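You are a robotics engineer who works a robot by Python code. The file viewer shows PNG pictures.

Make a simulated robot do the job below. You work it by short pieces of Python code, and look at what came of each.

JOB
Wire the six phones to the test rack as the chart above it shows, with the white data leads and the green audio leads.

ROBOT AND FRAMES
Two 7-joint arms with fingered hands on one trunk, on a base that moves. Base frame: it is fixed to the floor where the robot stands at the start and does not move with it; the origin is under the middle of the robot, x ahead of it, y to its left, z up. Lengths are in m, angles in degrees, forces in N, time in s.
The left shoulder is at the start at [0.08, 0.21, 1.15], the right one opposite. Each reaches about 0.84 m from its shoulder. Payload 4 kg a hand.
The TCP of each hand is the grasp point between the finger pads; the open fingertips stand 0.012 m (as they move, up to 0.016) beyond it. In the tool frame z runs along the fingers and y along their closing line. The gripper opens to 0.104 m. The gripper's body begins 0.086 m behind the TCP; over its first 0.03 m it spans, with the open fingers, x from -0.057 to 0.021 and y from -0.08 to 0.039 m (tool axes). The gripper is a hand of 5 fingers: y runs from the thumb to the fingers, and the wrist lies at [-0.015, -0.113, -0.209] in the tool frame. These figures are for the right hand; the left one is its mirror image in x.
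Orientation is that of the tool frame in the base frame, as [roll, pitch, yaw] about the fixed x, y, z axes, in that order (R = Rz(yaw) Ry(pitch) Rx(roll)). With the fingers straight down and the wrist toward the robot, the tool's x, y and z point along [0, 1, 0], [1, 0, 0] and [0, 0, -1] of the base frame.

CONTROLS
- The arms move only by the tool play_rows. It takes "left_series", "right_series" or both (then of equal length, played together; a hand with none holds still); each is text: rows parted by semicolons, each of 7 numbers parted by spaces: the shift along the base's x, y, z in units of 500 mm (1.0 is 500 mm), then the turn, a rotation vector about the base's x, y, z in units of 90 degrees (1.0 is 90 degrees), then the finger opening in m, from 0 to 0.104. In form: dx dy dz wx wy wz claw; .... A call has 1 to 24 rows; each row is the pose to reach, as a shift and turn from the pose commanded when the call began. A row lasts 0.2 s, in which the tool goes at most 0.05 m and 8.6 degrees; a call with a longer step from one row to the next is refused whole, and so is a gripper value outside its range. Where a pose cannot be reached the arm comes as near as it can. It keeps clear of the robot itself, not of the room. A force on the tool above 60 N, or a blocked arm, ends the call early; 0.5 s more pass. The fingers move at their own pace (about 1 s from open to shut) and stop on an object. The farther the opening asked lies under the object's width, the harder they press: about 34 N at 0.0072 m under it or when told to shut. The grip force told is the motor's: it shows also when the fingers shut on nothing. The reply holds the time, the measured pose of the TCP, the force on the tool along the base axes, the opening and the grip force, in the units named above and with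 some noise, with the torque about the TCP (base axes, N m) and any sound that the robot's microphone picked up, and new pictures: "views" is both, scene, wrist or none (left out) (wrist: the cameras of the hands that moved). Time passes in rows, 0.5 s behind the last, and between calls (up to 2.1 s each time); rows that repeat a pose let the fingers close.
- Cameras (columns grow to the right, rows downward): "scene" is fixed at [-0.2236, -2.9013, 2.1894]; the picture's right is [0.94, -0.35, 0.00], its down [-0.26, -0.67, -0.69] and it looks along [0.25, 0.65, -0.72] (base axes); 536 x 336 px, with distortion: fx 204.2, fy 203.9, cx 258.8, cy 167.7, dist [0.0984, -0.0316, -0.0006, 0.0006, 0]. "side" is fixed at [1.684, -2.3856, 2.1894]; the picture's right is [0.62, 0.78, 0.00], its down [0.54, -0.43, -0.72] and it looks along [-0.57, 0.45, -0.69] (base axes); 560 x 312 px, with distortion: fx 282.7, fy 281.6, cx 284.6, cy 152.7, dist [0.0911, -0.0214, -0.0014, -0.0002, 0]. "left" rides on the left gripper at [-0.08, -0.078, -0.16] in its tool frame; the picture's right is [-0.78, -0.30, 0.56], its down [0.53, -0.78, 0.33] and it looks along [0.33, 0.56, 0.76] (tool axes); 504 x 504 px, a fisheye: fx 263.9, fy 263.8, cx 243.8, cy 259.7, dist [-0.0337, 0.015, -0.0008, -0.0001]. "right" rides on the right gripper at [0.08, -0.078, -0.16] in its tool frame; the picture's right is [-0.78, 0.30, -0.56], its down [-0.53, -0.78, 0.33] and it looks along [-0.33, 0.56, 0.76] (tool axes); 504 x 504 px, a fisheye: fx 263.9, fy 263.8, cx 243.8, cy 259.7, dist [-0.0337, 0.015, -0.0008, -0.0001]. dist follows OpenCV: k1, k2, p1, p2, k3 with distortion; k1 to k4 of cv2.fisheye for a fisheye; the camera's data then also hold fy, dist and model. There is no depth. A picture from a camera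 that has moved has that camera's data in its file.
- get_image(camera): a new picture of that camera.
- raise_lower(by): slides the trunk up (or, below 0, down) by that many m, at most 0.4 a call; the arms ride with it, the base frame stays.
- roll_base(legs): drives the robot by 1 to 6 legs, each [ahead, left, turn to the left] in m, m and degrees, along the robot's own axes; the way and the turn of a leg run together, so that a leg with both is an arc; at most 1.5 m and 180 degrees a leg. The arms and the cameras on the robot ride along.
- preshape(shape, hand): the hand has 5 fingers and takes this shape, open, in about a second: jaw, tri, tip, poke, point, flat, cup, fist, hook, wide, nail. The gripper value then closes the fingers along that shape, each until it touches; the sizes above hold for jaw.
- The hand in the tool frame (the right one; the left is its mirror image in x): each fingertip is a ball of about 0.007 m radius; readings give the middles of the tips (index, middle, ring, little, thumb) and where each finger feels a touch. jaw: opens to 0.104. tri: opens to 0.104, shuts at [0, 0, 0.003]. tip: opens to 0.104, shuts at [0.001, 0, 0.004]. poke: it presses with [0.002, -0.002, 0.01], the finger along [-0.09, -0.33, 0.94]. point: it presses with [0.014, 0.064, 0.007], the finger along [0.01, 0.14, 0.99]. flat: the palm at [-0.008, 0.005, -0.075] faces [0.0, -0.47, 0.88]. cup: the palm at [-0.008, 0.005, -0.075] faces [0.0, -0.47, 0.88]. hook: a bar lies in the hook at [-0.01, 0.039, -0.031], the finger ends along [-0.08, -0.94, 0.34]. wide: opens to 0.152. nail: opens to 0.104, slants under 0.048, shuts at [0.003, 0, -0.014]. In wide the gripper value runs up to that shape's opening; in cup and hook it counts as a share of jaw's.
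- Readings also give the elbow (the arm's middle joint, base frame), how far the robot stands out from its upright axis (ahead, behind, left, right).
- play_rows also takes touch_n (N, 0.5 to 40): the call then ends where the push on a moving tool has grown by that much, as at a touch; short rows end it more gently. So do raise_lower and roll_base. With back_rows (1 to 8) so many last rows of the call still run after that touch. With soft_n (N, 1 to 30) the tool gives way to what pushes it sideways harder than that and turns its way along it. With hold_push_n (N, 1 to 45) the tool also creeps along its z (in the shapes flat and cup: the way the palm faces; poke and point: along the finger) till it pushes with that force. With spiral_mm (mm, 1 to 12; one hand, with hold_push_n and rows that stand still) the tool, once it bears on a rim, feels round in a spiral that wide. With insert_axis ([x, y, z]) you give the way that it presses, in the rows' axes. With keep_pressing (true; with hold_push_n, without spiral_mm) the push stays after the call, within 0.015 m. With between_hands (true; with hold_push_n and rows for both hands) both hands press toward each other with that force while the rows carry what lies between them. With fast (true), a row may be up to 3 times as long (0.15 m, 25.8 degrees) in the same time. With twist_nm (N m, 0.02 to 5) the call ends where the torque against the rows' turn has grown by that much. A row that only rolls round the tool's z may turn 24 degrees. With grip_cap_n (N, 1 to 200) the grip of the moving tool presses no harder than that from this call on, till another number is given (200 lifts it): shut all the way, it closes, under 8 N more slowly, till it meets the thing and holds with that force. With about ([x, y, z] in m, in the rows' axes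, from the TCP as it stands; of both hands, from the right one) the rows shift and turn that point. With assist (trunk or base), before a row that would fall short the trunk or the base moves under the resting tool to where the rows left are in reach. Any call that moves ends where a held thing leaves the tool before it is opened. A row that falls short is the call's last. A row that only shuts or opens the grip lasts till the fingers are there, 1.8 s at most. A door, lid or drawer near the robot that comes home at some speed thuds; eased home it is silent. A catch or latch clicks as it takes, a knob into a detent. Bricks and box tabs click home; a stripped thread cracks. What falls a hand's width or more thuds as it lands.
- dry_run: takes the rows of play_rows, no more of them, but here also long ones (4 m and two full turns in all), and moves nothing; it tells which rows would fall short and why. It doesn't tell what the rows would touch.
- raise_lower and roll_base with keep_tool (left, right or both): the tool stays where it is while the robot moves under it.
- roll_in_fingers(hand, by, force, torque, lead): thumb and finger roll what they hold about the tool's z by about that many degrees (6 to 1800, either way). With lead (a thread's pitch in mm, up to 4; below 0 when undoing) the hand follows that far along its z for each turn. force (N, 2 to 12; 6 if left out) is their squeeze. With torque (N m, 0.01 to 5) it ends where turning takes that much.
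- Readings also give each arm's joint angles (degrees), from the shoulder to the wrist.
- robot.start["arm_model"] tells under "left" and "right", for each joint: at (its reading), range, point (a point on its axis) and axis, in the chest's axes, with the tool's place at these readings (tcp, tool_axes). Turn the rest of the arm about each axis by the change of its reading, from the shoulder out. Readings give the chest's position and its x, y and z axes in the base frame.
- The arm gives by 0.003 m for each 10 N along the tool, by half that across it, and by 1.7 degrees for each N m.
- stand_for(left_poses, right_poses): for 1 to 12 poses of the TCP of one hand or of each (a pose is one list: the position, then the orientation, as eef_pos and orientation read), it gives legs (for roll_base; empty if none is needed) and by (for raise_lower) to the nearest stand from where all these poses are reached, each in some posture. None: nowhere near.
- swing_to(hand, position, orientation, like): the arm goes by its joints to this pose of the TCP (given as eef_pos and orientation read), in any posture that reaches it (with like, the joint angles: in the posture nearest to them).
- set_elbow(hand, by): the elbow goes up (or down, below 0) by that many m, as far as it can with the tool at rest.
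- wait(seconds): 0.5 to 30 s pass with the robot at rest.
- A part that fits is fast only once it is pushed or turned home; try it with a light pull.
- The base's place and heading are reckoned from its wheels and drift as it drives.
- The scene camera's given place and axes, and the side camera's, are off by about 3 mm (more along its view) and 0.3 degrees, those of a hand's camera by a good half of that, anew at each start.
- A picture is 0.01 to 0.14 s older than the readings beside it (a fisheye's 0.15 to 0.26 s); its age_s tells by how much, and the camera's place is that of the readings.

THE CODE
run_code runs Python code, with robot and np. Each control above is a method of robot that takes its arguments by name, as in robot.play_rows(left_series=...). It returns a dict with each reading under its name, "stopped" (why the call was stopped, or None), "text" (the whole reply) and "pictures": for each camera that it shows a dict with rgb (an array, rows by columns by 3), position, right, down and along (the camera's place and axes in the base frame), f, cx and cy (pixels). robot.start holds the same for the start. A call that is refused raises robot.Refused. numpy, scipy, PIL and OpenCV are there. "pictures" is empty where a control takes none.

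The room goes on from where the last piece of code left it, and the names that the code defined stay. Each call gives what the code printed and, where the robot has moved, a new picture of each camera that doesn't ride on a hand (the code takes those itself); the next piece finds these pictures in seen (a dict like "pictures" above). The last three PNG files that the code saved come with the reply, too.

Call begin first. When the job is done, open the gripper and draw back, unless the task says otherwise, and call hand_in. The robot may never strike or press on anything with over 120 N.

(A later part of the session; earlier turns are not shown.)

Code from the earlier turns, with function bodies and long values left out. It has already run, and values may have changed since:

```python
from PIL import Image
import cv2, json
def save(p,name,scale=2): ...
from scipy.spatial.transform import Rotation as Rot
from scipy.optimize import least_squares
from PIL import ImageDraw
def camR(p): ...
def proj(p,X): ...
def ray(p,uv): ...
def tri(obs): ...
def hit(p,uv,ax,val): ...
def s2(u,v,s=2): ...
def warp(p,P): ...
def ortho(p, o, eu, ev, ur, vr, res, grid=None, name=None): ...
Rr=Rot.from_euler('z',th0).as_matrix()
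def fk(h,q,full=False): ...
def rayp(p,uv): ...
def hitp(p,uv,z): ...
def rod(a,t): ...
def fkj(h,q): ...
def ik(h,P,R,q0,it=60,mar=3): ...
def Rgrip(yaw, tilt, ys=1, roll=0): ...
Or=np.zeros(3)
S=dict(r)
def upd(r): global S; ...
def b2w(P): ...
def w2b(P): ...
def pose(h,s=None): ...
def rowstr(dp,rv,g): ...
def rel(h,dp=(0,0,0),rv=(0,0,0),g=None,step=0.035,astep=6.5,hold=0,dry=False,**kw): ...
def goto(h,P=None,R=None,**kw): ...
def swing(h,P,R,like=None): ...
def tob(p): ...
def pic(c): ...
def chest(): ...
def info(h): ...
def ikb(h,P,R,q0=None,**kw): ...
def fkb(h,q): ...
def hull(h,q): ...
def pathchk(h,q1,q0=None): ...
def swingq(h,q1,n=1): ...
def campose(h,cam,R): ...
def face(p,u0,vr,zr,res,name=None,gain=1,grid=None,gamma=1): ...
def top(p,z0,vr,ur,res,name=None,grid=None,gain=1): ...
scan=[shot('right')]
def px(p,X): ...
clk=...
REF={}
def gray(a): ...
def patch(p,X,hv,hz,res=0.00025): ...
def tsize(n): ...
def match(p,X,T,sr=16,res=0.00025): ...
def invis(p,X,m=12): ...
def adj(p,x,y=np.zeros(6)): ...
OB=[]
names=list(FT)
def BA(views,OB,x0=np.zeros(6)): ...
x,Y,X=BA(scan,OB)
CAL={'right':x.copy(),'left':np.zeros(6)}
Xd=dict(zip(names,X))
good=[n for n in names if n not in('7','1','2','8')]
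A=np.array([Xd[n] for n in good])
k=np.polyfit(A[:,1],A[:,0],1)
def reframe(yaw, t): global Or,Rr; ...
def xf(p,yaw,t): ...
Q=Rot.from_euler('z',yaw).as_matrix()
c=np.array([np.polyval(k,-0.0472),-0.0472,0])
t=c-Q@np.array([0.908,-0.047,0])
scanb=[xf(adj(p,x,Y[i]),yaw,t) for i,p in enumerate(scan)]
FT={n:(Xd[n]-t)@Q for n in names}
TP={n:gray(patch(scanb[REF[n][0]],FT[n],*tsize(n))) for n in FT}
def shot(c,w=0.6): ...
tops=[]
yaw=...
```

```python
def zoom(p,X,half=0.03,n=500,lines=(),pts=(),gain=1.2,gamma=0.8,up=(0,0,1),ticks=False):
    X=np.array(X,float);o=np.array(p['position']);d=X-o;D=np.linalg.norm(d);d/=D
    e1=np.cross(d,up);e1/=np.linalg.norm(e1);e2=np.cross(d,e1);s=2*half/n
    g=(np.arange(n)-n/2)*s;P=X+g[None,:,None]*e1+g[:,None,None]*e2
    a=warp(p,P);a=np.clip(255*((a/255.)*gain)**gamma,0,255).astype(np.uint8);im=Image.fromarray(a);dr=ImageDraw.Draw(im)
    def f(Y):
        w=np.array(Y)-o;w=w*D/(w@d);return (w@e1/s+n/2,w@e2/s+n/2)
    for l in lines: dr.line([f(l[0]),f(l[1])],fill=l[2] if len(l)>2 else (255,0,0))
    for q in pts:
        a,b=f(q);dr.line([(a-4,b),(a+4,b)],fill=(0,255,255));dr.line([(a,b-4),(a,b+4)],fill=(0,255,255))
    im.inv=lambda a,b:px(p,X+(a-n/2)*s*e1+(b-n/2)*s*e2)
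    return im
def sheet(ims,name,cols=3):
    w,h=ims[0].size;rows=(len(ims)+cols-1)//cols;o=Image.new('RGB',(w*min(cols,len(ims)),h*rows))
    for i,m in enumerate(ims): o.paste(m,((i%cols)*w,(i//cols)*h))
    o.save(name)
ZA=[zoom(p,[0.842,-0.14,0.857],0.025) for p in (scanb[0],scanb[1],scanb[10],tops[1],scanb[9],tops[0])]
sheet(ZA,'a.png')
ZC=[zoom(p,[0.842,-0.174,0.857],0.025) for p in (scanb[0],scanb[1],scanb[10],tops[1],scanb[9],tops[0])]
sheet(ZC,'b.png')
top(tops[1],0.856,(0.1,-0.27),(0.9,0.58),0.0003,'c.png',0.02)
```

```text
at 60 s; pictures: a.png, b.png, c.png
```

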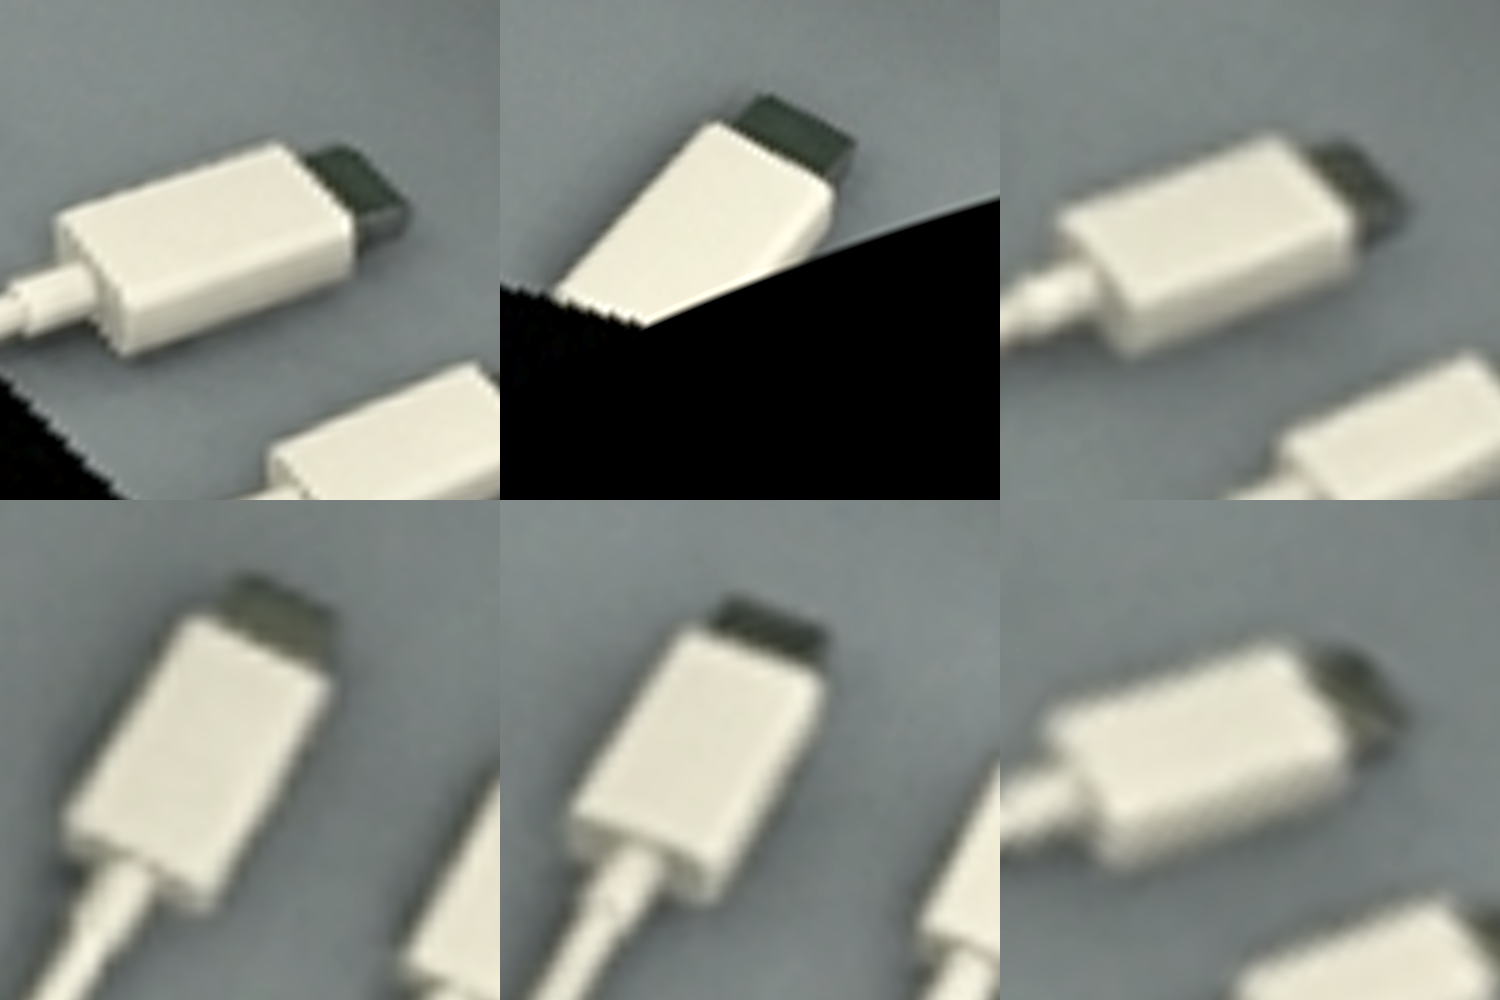

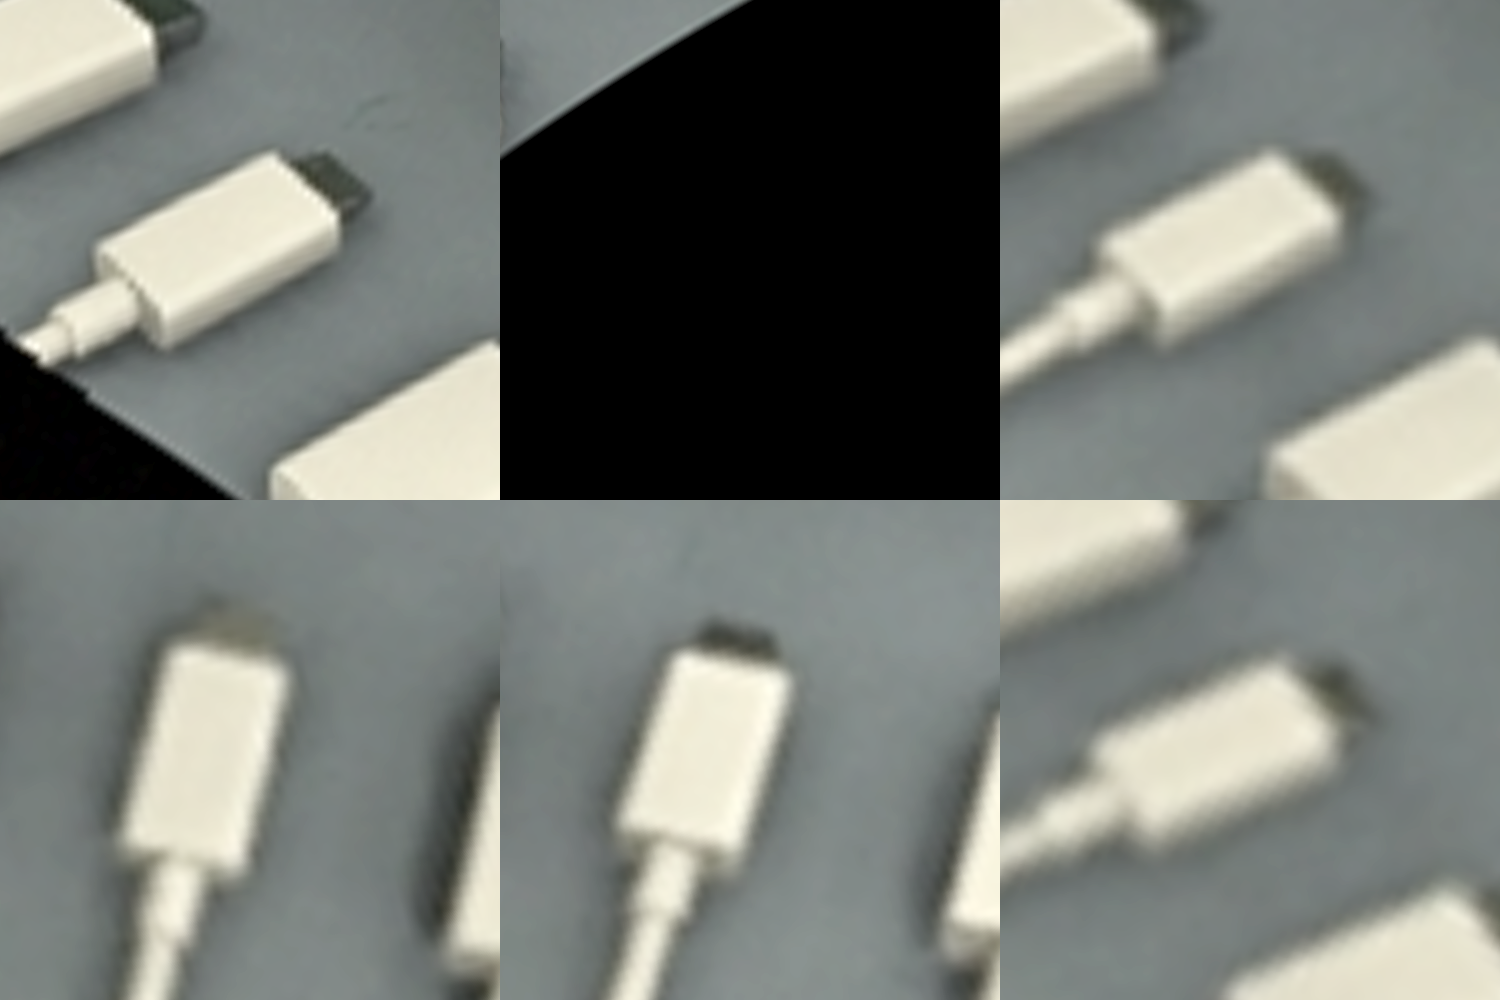

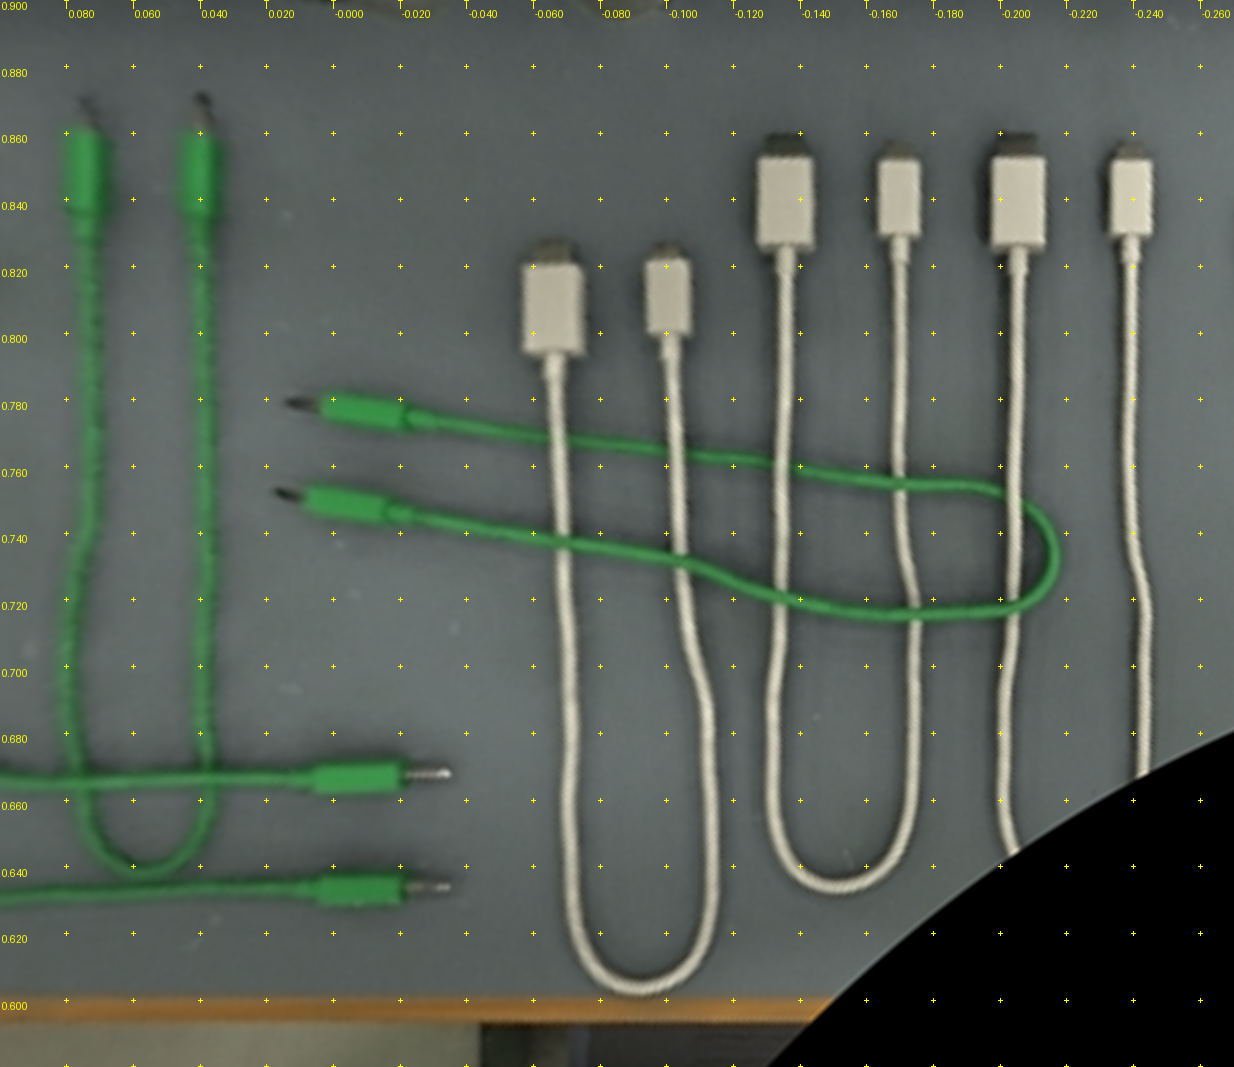

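```python
VA=(scanb[0],scanb[1],scanb[10],tops[1],scanb[9],tops[0])
def T(Z,obs): 
    X,e=tri([(VA[i],Z[i].inv(a-(i%3)*500,b-(i//3)*500)) for i,a,b in obs]);return X,np.abs(e).max()
print('A FL top',T(ZA,[(0,280,141),(1,716,119),(2,1275,133),(3,190,612),(4,688,624)]))
print('A FR top',T(ZA,[(0,355,215),(1,835,183),(2,1355,212),(3,333,680),(4,826,678)]))
print('A BL top',T(ZA,[(0,55,215),(2,1055,212),(3,63,822),(4,567,808)]))
print('A BR bot',T(ZA,[(0,128,358),(2,1133,362),(3,205,915),(4,712,905)]))
print('A BR top',T(ZA,[(0,124,305),(2,1130,305),(3,205,890),(4,712,868)]))
print('A tip L',T(ZA,[(0,347,143),(1,766,92),(3,243,570),(4,730,592)]))
print('A tip R',T(ZA,[(0,412,203),(1,857,139),(3,340,615),(4,830,628)]))
print('C FL top',T(ZC,[(0,277,151),(2,1277,147),(3,168,641),(4,674,647)]))
print('C FR top',T(ZC,[(0,340,215),(2,1343,212),(3,291,662),(4,793,671)]))
print('C BL top',T(ZC,[(0,95,250),(2,1096,248),(3,122,842),(4,616,818)]))
print('C BR bot',T(ZC,[(0,165,350),(2,1165,350),(3,243,884),(4,738,872)]))
print('C tip L',T(ZC,[(0,327,150),(3,197,598),(4,703,618)]))
print('C tip R',T(ZC,[(0,373,193),(3,275,612),(4,775,632)]))
top(tops[1],0.856,(0.05,-0.05),(0.69,0.62),0.0001,'a.png',0.01)
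top(tops[2],0.856,(0.09,-0.03),(0.88,0.73),0.00015,'b.png',0.01)
```

```text
A FL top (array([ 0.8523, -0.1282,  0.8588]), np.float64(0.5))
A FR top (array([ 0.8514, -0.1442,  0.8606]), np.float64(0.4))
A BL top (array([ 0.8262, -0.1279,  0.8597]), np.float64(0.5))
A BR bot (array([ 0.8262, -0.1435,  0.8525]), np.float64(0.2))
A BR top (array([ 0.8259, -0.1437,  0.8601]), np.float64(0.2))
A tip L (array([ 0.8599, -0.1296,  0.8561]), np.float64(0.3))
A tip R (array([ 0.8605, -0.1407,  0.8556]), np.float64(0.4))
C FL top (array([ 0.853 , -0.1632,  0.856 ]), np.float64(0.6))
C FR top (array([ 0.852 , -0.176 ,  0.8577]), np.float64(0.3))
C BL top (array([ 0.8304, -0.1636,  0.856 ]), np.float64(0.8))
C BR bot (array([ 0.83  , -0.176 ,  0.8522]), np.float64(0.6))
C tip L (array([ 0.8589, -0.1647,  0.8535]), np.float64(0.4))
C tip R (array([ 0.8589, -0.1726,  0.8537]), np.float64(0.4))
at 60 s; pictures: a.png, b.png
```

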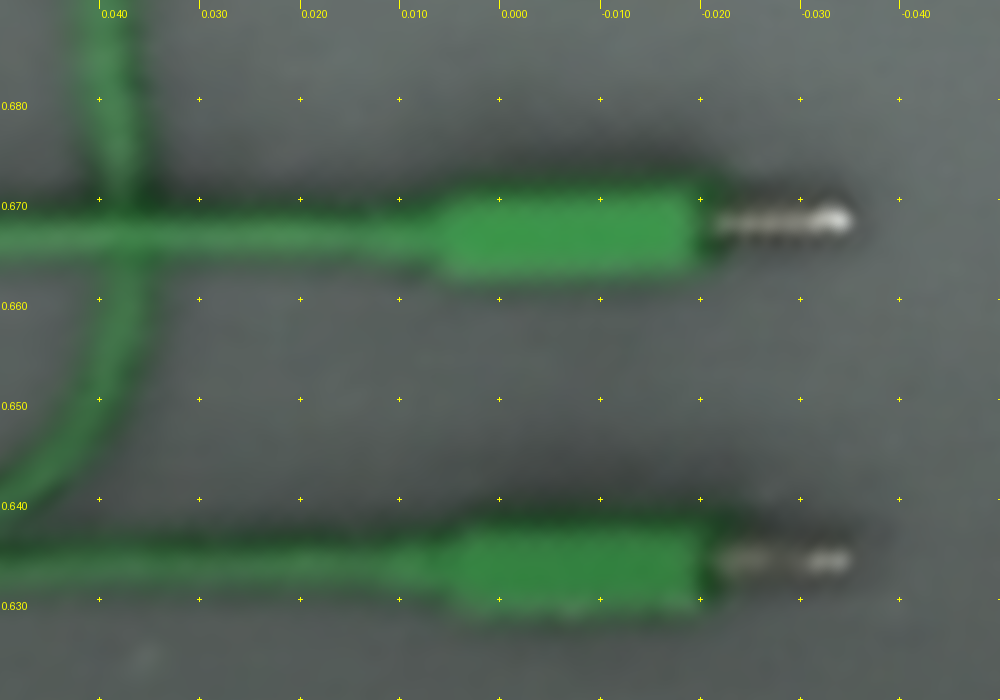

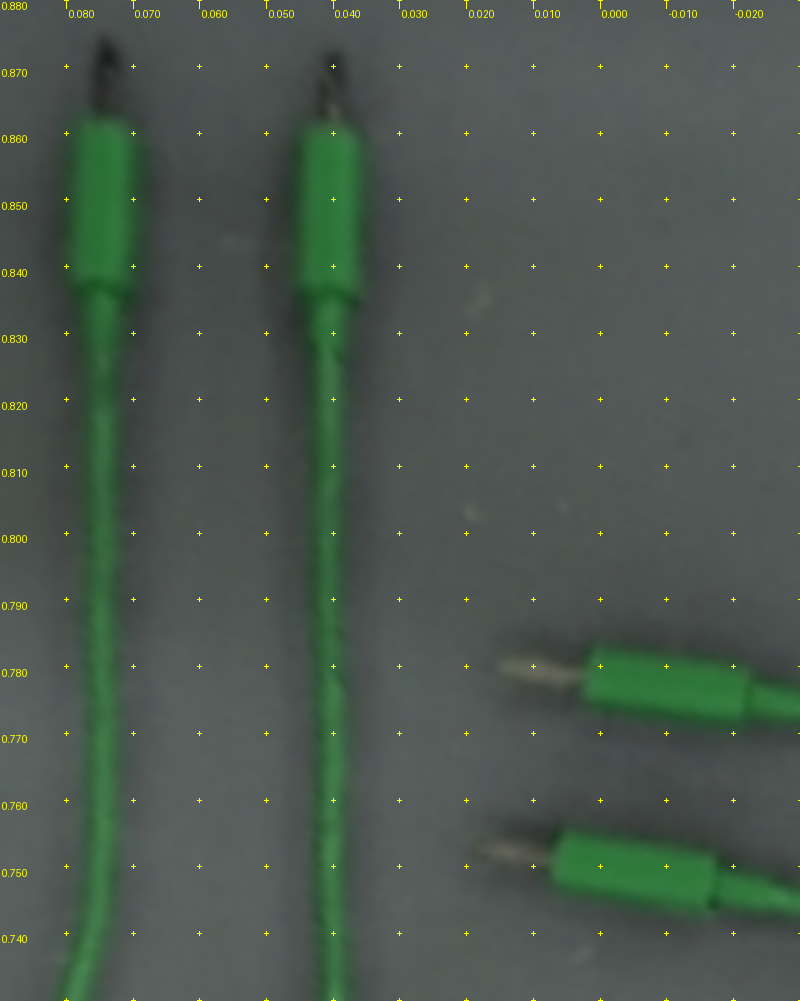

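```python
ZT=0.852
PL={'A':dict(L=0.026,W=0.016,H=0.008,l=0.0095,w=0.012,h=0.0045),'C':dict(L=0.022,W=0.0125,H=0.0065,l=0.0068,w=0.0083,h=0.0026),'J':dict(L=0.024,W=0.009,H=0.009,l=0.014,w=0.0035,h=0.0035)}
def ypr(y,p=0,r=0): return Rot.from_euler('ZYX',[y,p,r],degrees=True).as_matrix()
def boxl(c,R,x0,x1,w,h,col):
    V=np.array([[x,y,z] for x in(x0,x1) for y in(-w/2,w/2) for z in(-h/2,h/2)])@R.T+c
    return [(V[i],V[j],col) for i in range(8) for j in range(i+1,8) if bin(i^j).count('1')==1]
def cyll(c,R,x0,x1,d,col):
    a=np.linspace(0,2*np.pi,13);o=[]
    for x in(x0,x1):
        V=np.stack([np.full(13,x),d/2*np.cos(a),d/2*np.sin(a)],1)@R.T+c;o+=[(V[i],V[i+1],col) for i in range(12)]
    return o+[(c+R@[x0,0,0],c+R@[x1,0,0],col)]
def wire(k,c,R):
    d=PL[k];c=np.array(c,float)
    if k=='J': return cyll(c,R,-d['L']/2,d['L']/2,d['W'],(255,0,0))+cyll(c,R,d['L']/2,d['L']/2+d['l'],d['w'],(255,255,0))
    return boxl(c,R,-d['L']/2,d['L']/2,d['W'],d['H'],(255,0,0))+boxl(c,R,d['L']/2,d['L']/2+d['l'],d['w'],d['h'],(255,255,0))
def register(p,sr=16,maxd=0.33,verbose=True,wide=False):
    ob=[]
    for n in FT:
        if not invis(p,FT[n]) or np.linalg.norm(FT[n]-p['position'])>maxd: continue
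        if n[0]!='L' and (wide or n in DONE or n[-1] not in 'CJ' or len(n)<2): continue
        uv,c=match(p,FT[n],TP[n],sr)
        if c>0.82: ob.append((n,uv))
    if len(ob)<2:
        if verbose: print('register: too few',len(ob))
        return p
    Xs=np.array([FT[n] for n,_ in ob]);U=np.array([u for _,u in ob])
    sp,sa=(0.02,0.02) if wide else (0.001,0.002)
    f=lambda y:np.r_[((proj(adj(p,np.zeros(6),y),Xs)-U)/0.15).ravel(),y[:3]/sp,y[3:]/sa]
    s=least_squares(f,np.zeros(6),loss='cauchy',x_scale=0.001);y=s.x;q=adj(p,np.zeros(6),y)
    Q=Rot.from_rotvec(y[3:]).as_matrix();P,R=p['tool'];q['tool']=(q['position']+Q@(P-p['position']),Q@R);q['raw']=p['tool'];q['y']=y
    if verbose: print('reg n',len(ob),'dTCP mm',((q['tool'][0]-P)*1e3).round(1),'drot',np.degrees(y[3:]).round(2),'med res',np.median(np.abs(s.fun[:-6])).round(2)*0.15)
    return q
DONE=set()
def tipsw(h='right',tool=None):
    P,R=tool or pose(h);t=np.array(S[h+'_fingertips']);return t[[0,4]]@R.T+P
def settle(h,P,R,tol=0.0005,n=3):
    for i in range(n):
        p,r_=pose(h)
        if np.linalg.norm(p-P)<tol and np.degrees(np.linalg.norm(Rot.from_matrix(R@r_.T).as_rotvec()))<0.35: break
        goto(h,P,R,hold=1)
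R=Rgrip(0,45,1)
goto('right',[0.80,-0.205,1.02],R,g=0.025)
goto('right',[0.835,-0.204,0.905],R);settle('right',np.array([0.835,-0.204,0.905]),R);info('right');print(S['right_fingertips'],tipsw())
p=register(shot('right'));save(p,'r.png')
c=np.array([0.839,-0.2055,ZT+0.004])
sheet([zoom(q,c,0.025,lines=wire('A',c,ypr(0))) for q in (p,tops[1],scanb[10])],'a.png')
```

```text
right p [ 0.8353 -0.2046  0.9039] z [ 0.703 -0.003 -0.711] y [-0.001  1.    -0.005] q [46.9, 17.7, -50.0, 85.5, 55.8, -59.3, -113.4] elb [ 0.4  -0.33  1.01] F [ 1.4 -1.3  0.5] w 0.0243 gf 0.1
[[0.0003, 0.0188, 0.0041], [-0.0096, -0.0038, -0.0473], [-0.025, -0.0063, -0.0551], [-0.0357, -0.0082, -0.062], [0.0006, -0.0197, 0.0022]] [[ 0.8379 -0.1858  0.9007]
 [ 0.8365 -0.2243  0.902 ]]
reg n 5 dTCP mm [ 1.3 -1.1  2.3] drot [-0.04 -0.03 -0.03] med res 0.012
at 67 s; pictures: scene, side, r.png, a.png
```

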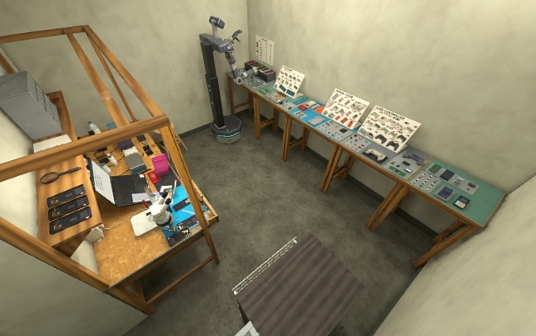

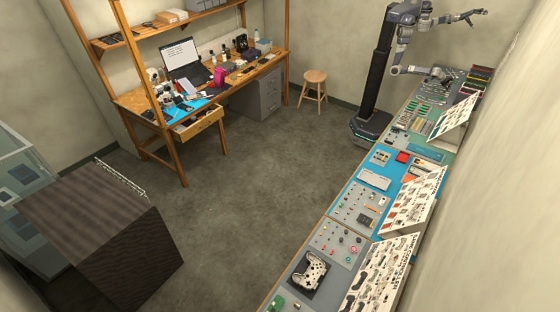

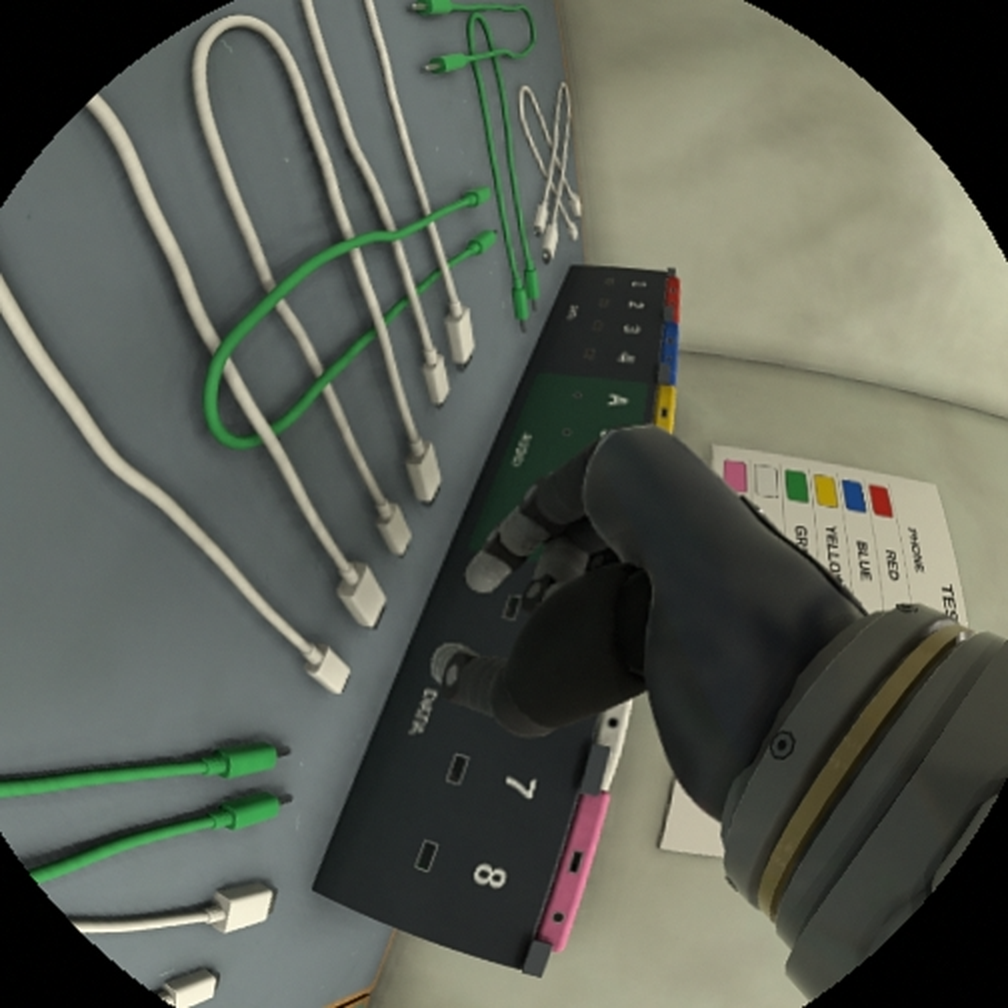

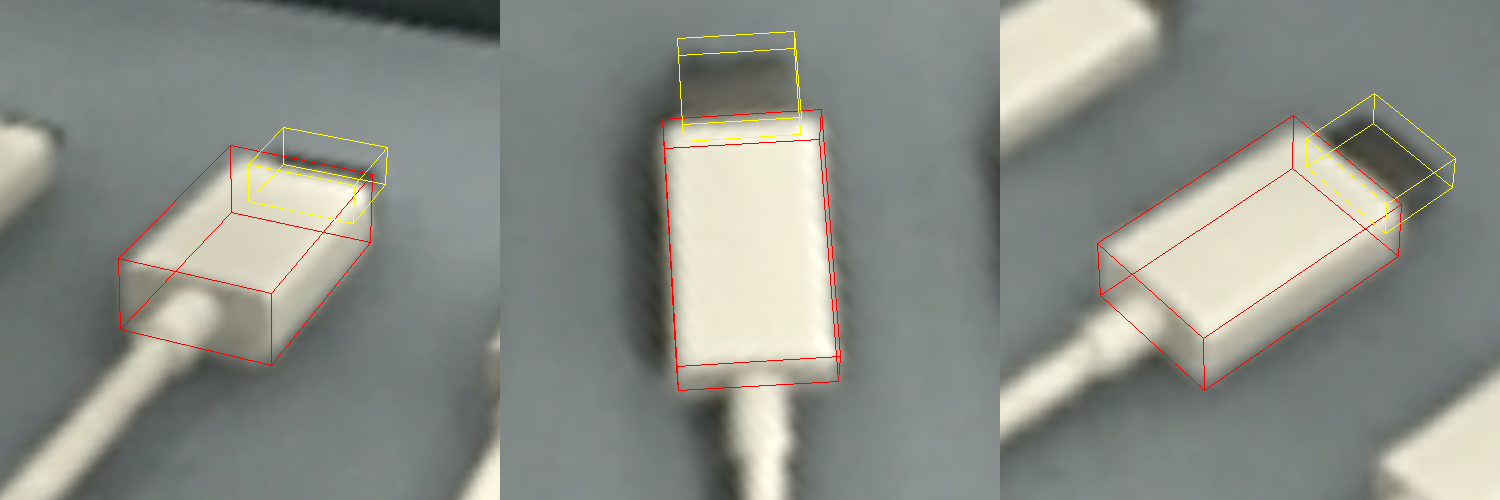

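```python
for i in range(4):
    p=register(shot('right'));print(p['raw'][0],p['tool'][0],chest()[0])
off=p['tool'][0]-p['raw'][0]
goto('right',np.array([0.8345,-0.2052,0.875])-off,R,hold=1);p=register(shot('right'));print(p['raw'][0],p['tool'][0]);info('right')
r=rel('right',[0,0,-0.022],step=0.002,touch_n=2.5);print(r['text'])
p=register(shot('right'));print(p['raw'][0],p['tool'][0],tipsw(tool=p['tool']));info('right')
save(p,'r.png');sheet([zoom(p,c,0.03,n=700,lines=wire('A',c,ypr(0)),pts=tipsw(tool=p['tool']))],'a.png')
```

```text
reg n 5 dTCP mm [ 1.2 -1.1  2.2] drot [-0.03 -0.03 -0.03] med res 0.018
[ 0.8353 -0.2048  0.904 ] [ 0.8366 -0.2058  0.9062] [ 0.2874 -0.0507  1.3006]
reg n 5 dTCP mm [ 1.2 -1.1  2.3] drot [-0.03 -0.03 -0.03] med res 0.0165
[ 0.8353 -0.2048  0.904 ] [ 0.8365 -0.2058  0.9063] [ 0.2874 -0.0507  1.3006]
reg n 5 dTCP mm [ 1.3 -1.1  2.3] drot [-0.02 -0.03 -0.02] med res 0.021
[ 0.8353 -0.2048  0.904 ] [ 0.8366 -0.2058  0.9063] [ 0.2874 -0.0507  1.3006]
reg n 5 dTCP mm [ 1.3 -1.1  2.3] drot [-0.02 -0.03 -0.02] med res 0.024
[ 0.8353 -0.2048  0.904 ] [ 0.8366 -0.2058  0.9063] [ 0.2874 -0.0507  1.3006]
reg n 4 dTCP mm [0.7 0.9 0.1] drot [-0.03 -0.01  0.03] med res 0.0195
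[ 0.8332 -0.2039  0.8738] [ 0.8339 -0.2031  0.8739]
right p [ 0.8332 -0.2039  0.8738] z [ 0.711 -0.002 -0.703] y [-0.001  1.    -0.004] q [47.1, 15.4, -49.8, 81.0, 57.7, -55.7, -120.0] elb [ 0.39 -0.32  1.01] F [ 0.3  0.2 -0.1] w 0.0243 gf 0.1
STOPPED: stopped in row 8 (right hand): the force on the tool changed by as much as was asked; the commanded pose now lies on the row's line, as far along as the tool got
clock: 73.0
left_eef_pos: [0.7315, 0.3444, 1.3419]
left_orientation: [111.1, -1.1, 105.7]
left_contact_force: [-1.0, -0.2, -0.4]
left_torque: [-0.04, 0.01, 0.03]
left_grip_width: 0.1037
left_grasp_force: 0.2
left_shape: jaw
left_fingertips: [[-0.0062, 0.0579, 0.003], [0.0109, 0.059, 0.0052], [0.0284, 0.0607, 0.0004], [0.0439, 0.0572, -0.0194], [0.0006, -0.0585, 0.0019]]
left_joint angles: [-67.8, 94.8, 88.1, 134.9, 13.4, -68.8, -99.8]
left_elbow: [0.4789, -0.0035, 1.3241]
right_eef_pos: [0.8589, 0.0337, 0.8614]
right_orientation: [-179.9, 45.3, -162.9]
right_contact_force: [0.6, 0.9, -0.3]
right_torque: [0.01, 0.03, 0.0]
right_grip_width: 0.0244
right_grasp_force: 0.1
right_shape: tip
right_fingertips: [[0.0003, 0.0188, 0.0041], [-0.0096, -0.0038, -0.0473], [-0.025, -0.0063, -0.0551], [-0.0357, -0.0082, -0.062], [0.0006, -0.0197, 0.0022]]
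right_touch: [[0.0035, 0.0214, 0.0128], -, -, -, -]
right_joint angles: [46.7, 15.0, -49.6, 79.0, 58.7, -54.4, -122.2]
right_elbow: [0.4722, -0.2058, 1.0077]
right joints allow a turn about the tool's z of: [150.0, -220.0]
trunk travel left (down, up): [-0.675, 0.165]
robot x, y, heading: [0.2949, 0.0199, 15.4]
stands out: [0.567, 0.27, 0.293, 0.321]
chest position: [0.2933, 0.0205, 1.3006]
chest axes: [[0.9634, 0.268, -0.0021], [-0.268, 0.9634, 0.0008], [0.0023, -0.0002, 1.0]]
stopped in row 8 (right hand): the force on the tool changed by as much as was asked; the commanded pose now lies on the row's line, as far along as the tool got
reg n 5 dTCP mm [ 1.1 -0.1  0.8] drot [-0.19 -0.03 -0.  ] med res 0.015
[ 0.8321 -0.2031  0.8613] [ 0.8332 -0.2032  0.8621] [[ 0.8359 -0.1844  0.8589]
 [ 0.8343 -0.2229  0.8603]]
right p [ 0.8321 -0.2031  0.8613] z [ 0.711 -0.002 -0.703] y [-0.001  1.    -0.004] q [46.7, 15.0, -49.6, 79.0, 58.6, -54.3, -122.2] elb [ 0.39 -0.32  1.01] F [ 0.1  0.  -0.2] w 0.0247 gf 0.0
at 74 s; pictures: scene, side, r.png, a.png
```

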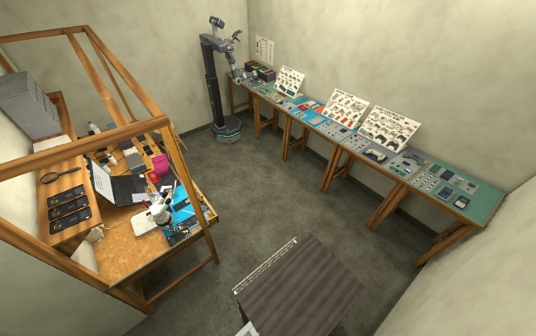

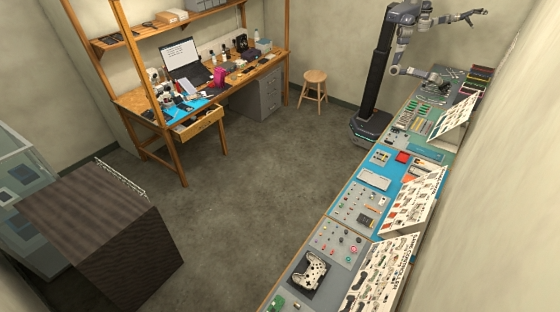

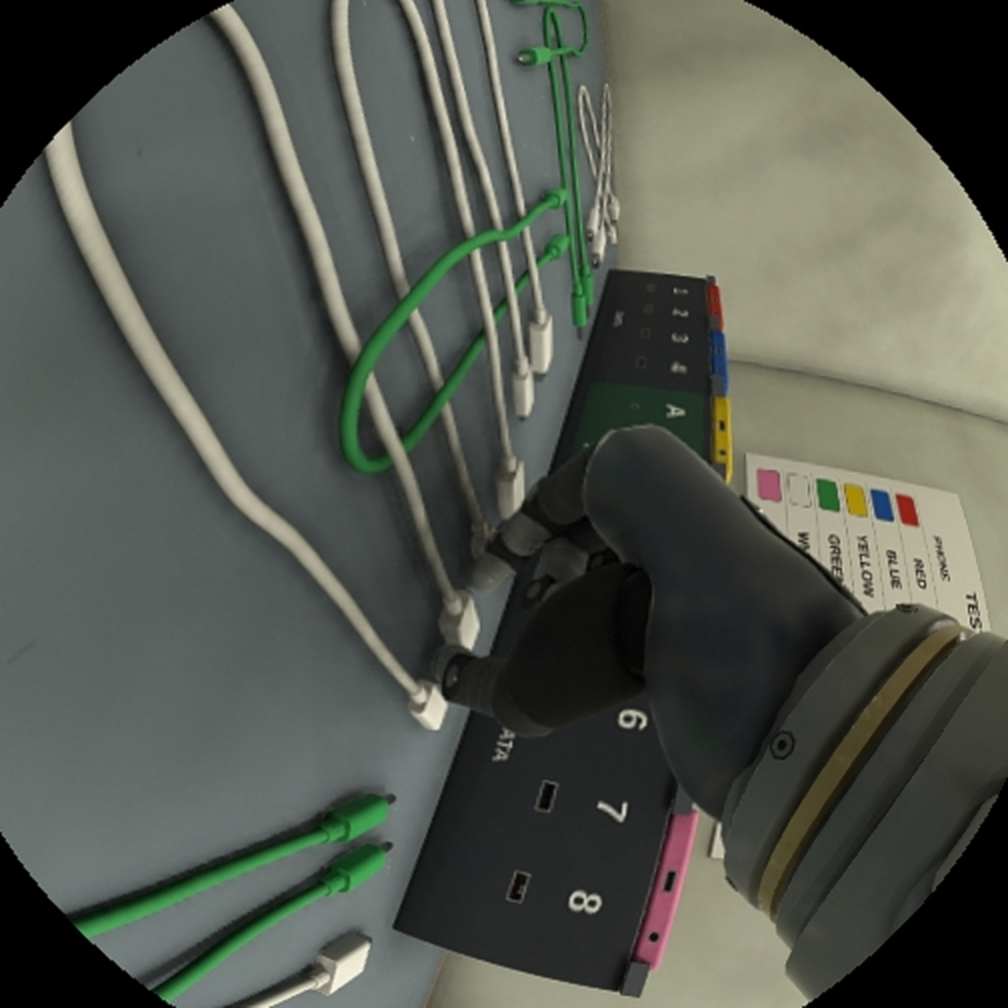

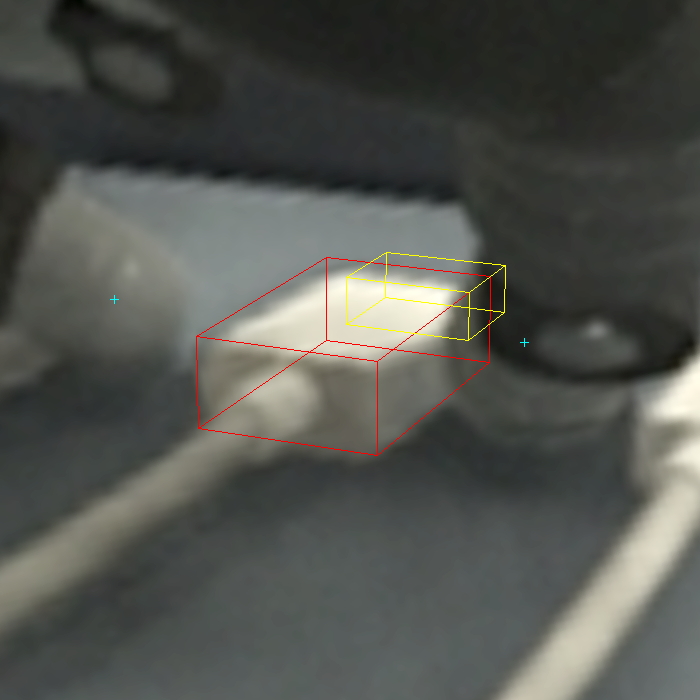

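```python
ZT=0.851
def tch(h='right'): return S.get(h+'_touch')
rel('right',[0.0005,-0.0015,-0.0008],hold=2);info('right');print(tch())
rel('right',g=0.0,hold=3,grip_cap_n=15);info('right');print(tch(),S['right_fingertips'])
p0=register(shot('right'))
rel('right',[0,0,0.025],step=0.005,hold=1);info('right');print(tch(),S['right_fingertips'])
p=register(shot('right'));save(p,'r.png')
sheet([zoom(q,q['tool'][0],0.03,n=700,pts=tipsw(tool=q['tool'])) for q in (p0,p)],'a.png')
```

```text
right p [ 0.8332 -0.2045  0.8614] z [ 0.711 -0.002 -0.703] y [-0.001  1.    -0.004] q [46.8, 15.1, -49.6, 78.8, 58.8, -54.4, -122.5] elb [ 0.39 -0.32  1.01] F [0.2 0.4 1.1] w 0.0246 gf 0.2
[None, None, None, None, [0.0029, -0.0223, 0.0119]]
right p [ 0.8325 -0.2038  0.8623] z [ 0.712  0.    -0.702] y [-0.002  1.    -0.001] q [46.8, 15.1, -49.5, 78.9, 58.9, -54.4, -122.4] elb [ 0.39 -0.32  1.01] F [-0.1  0.5  2.4] w 0.0101 gf 14.9
[[0.0017, 0.0059, 0.0051], None, None, None, [0.0013, -0.0078, 0.0047]] [[0.0009, 0.0099, 0.0032], [-0.0092, -0.0046, -0.0502], [-0.0246, -0.0062, -0.0584], [-0.0369, -0.0081, -0.0649], [-0.0026, -0.0114, 0.002]]
reg n 5 dTCP mm [0.1 1.2 2.9] drot [-0.12 -0.02  0.02] med res 0.024
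STOPPED: stopped in row 1 (right hand): the held thing left the tool; the commanded pose is now the measured one
right p [ 0.8342 -0.2053  0.8632] z [ 0.708 -0.002 -0.706] y [-0.001  1.    -0.004] q [46.8, 15.3, -49.5, 78.9, 58.9, -54.7, -122.2] elb [ 0.39 -0.32  1.01] F [-0.7  0.9  0. ] w 0.0002 gf 15.0
None [[0.004, -0.0037, 0.0011], [-0.0092, -0.0027, -0.0497], [-0.0246, -0.0073, -0.058], [-0.0361, -0.0081, -0.0642], [-0.0059, 0.0004, -0.0007]]
reg n 5 dTCP mm [0.5 0.2 2.2] drot [-0.12 -0.02  0.01] med res 0.024
at 78 s; pictures: scene, side, r.png, a.png
```

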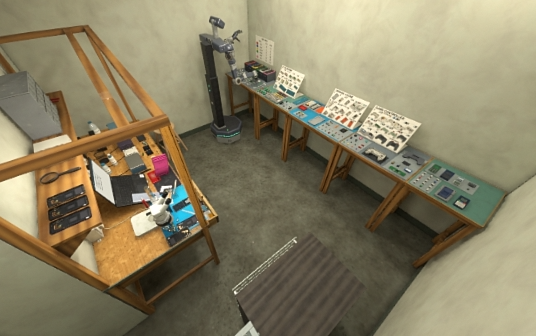

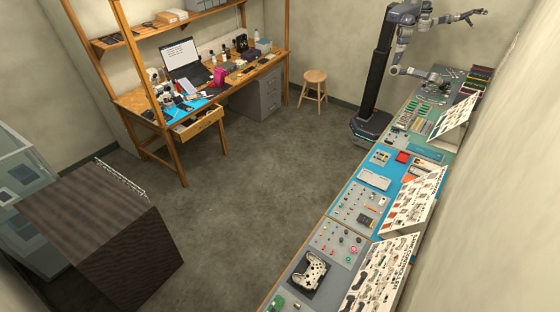

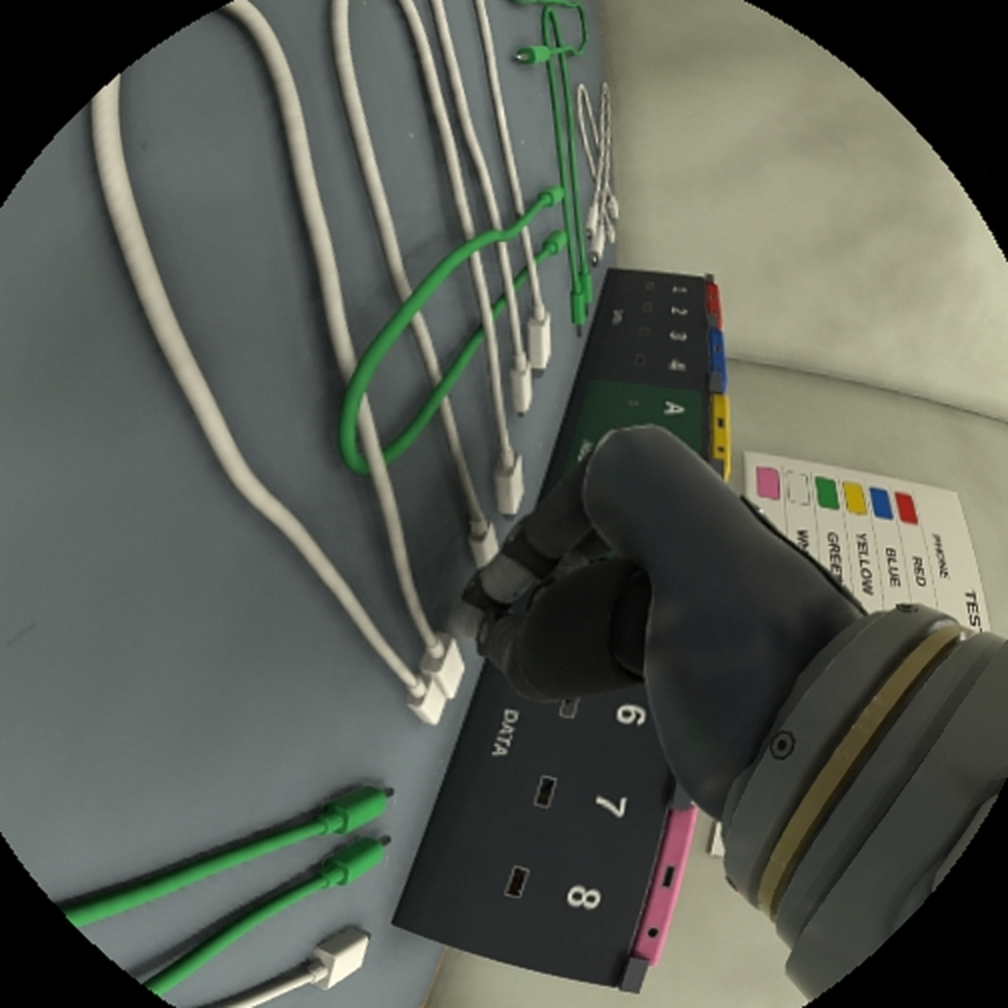

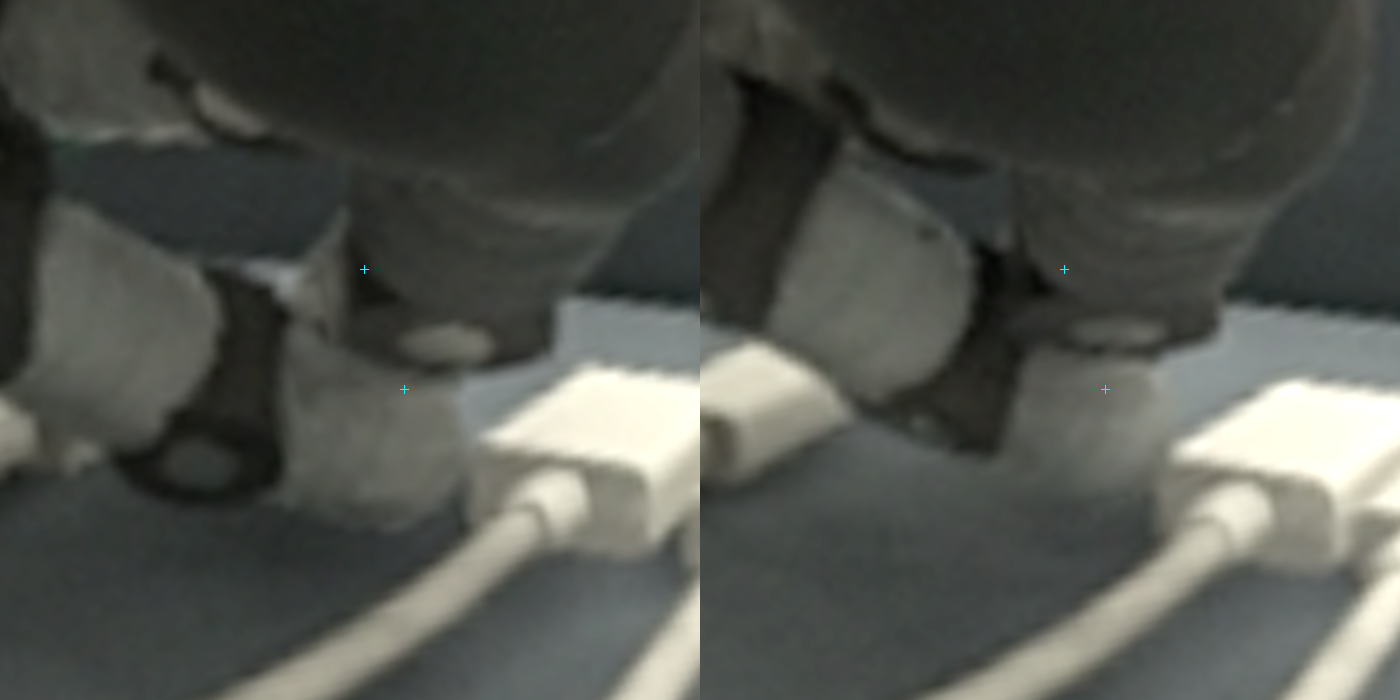

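```python
rel('right',[-0.02,0,0.06],g=0.02);
goto('right',[0.78,-0.12,1.05],Rgrip(0,10,1));info('right')
upd(robot.preshape(shape='nail',hand='right'))
for g in (0.05,0.04,0.03,0.024,0.018,0.012,0.006):
    rel('right',g=g,hold=1);print(g,S['right_grip_width'],S['right_fingertips'][0],S['right_fingertips'][4],S['right_fingertips'][1])
upd(robot.set_elbow(hand='left',by=-0.3));info('left')
upd(robot.set_elbow(hand='left',by=-0.3));info('left')
```

```text
right p [ 0.7814 -0.1184  1.0494] z [ 0.181  0.004 -0.984] y [-0.002  1.     0.003] q [23.7, 47.8, -44.0, 89.5, 64.1, -93.0, -55.4] elb [ 0.55 -0.36  1.09] F [-0.4  0.7  0. ] w 0.0194 gf 0.0
0.05 0.0502 [0.0012, 0.0325, -0.0118] [0.0001, -0.0328, -0.0133] [-0.0081, -0.0037, -0.0473]
0.04 0.0405 [0.0011, 0.0271, -0.0137] [0.0006, -0.0279, -0.0148] [-0.0081, -0.0037, -0.0473]
0.03 0.0281 [0.0017, 0.02, -0.0143] [0.0017, -0.0209, -0.015] [-0.0091, -0.0043, -0.0476]
0.024 0.0236 [0.0033, 0.0191, -0.0138] [0.0012, -0.02, -0.0153] [-0.0089, -0.0041, -0.0466]
0.018 0.0178 [0.003, 0.0136, -0.0145] [0.0036, -0.0146, -0.0166] [-0.0092, -0.0044, -0.0478]
0.012 0.0115 [0.0033, 0.0135, -0.0128] [0.002, -0.0147, -0.0145] [-0.0089, -0.004, -0.0474]
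0.006 0.0061 [0.0048, 0.0102, -0.0126] [0.0025, -0.0115, -0.0155] [-0.0079, -0.0045, -0.0478]
left p [0.8016 0.1328 1.3433] z [ 0.934 -0.014 -0.357] y [ 0.356 -0.024  0.934] q [-24.7, 29.0, 26.7, 135.1, 3.2, -55.4, -15.2] elb [0.48 0.09 1.03] F [0.2 0.  0.1] w 0.1037 gf 0.1
left p [0.8015 0.1328 1.343 ] z [ 0.934 -0.011 -0.358] y [ 0.358 -0.023  0.933] q [-11.8, 26.8, 12.7, 135.1, 1.4, -55.2, -7.5] elb [0.48 0.12 1.03] F [ 0.7  0.7 -0.4] w 0.1037 gf 0.0
at 94 s; pictures: scene, side
```

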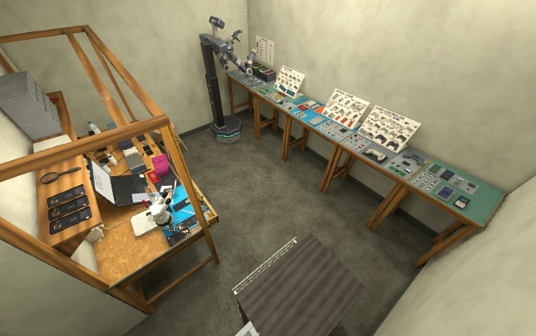

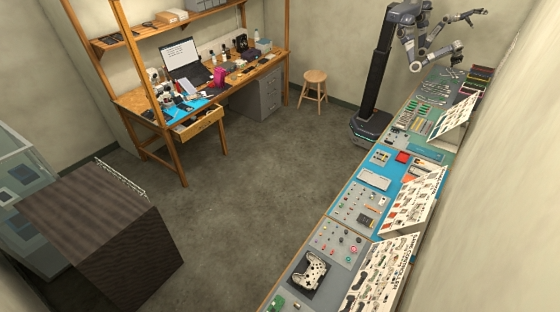

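```python
def Rfwd(yaw,pitch,roll=0):
    a=np.radians(pitch);z=np.array([np.cos(a),0,-np.sin(a)]);y=np.array([np.sin(a),0,np.cos(a)]);x=np.cross(y,z)
    return ypr(yaw)@Rot.from_rotvec(z*np.radians(roll)).as_matrix()@np.array([x,y,z]).T
def go(h,P,R,**kw):
    d=goto(h,P,R,dry=True,g=kw.get('g'))['text'].split('\n')[0]
    if 'every' not in d: print('NOT REACHED',d);raise RuntimeError(d)
    return goto(h,P,R,**kw)
go('right',[0.755,-0.10,1.065],Rgrip(-55,0,1),g=0.024);info('right')
RL=Rfwd(-28,20);PLf=campose('left',[0.68,0.02,1.10],RL);print(PLf)
go('left',PLf,RL,g=0.02);info('left')
ims=[]
def look():
    p=shot('left');ims.append(zoom(p,pose('right')[0]+[0,0,0.015],0.04,pts=list(tipsw())+[pose('right')[0]],gain=1.5));return p
p=look();save(p,'l.png')
rel('right',g=0.012,hold=1);look()
rel('right',g=0.004,hold=1);look()
upd(robot.preshape(shape='tip',hand='right'))
for g in (0.024,0.012,0.004): rel('right',g=g,hold=1);look()
sheet(ims,'a.png')
```

```text
right p [ 0.7519 -0.101   1.0635] z [ 0.001 -0.001 -1.   ] y [ 0.822  0.57  -0.   ] q [17.8, 39.1, -44.2, 108.8, 30.6, -96.0, 7.3] elb [ 0.53 -0.33  1.06] F [ 0.5 -0.8  0.5] w 0.0233 gf 0.0
[0.8739 0.0075 1.1186]
left p [0.8727 0.0043 1.1182] z [ 0.829 -0.441 -0.344] y [ 0.305 -0.158  0.939] q [-3.6, 6.1, -0.8, 96.5, 104.6, -21.8, -98.7] elb [0.38 0.16 1.  ] F [ 0.6  0.3 -0.4] w 0.0201 gf 0.0
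at 111 s; pictures: scene, side, l.png, a.png
```

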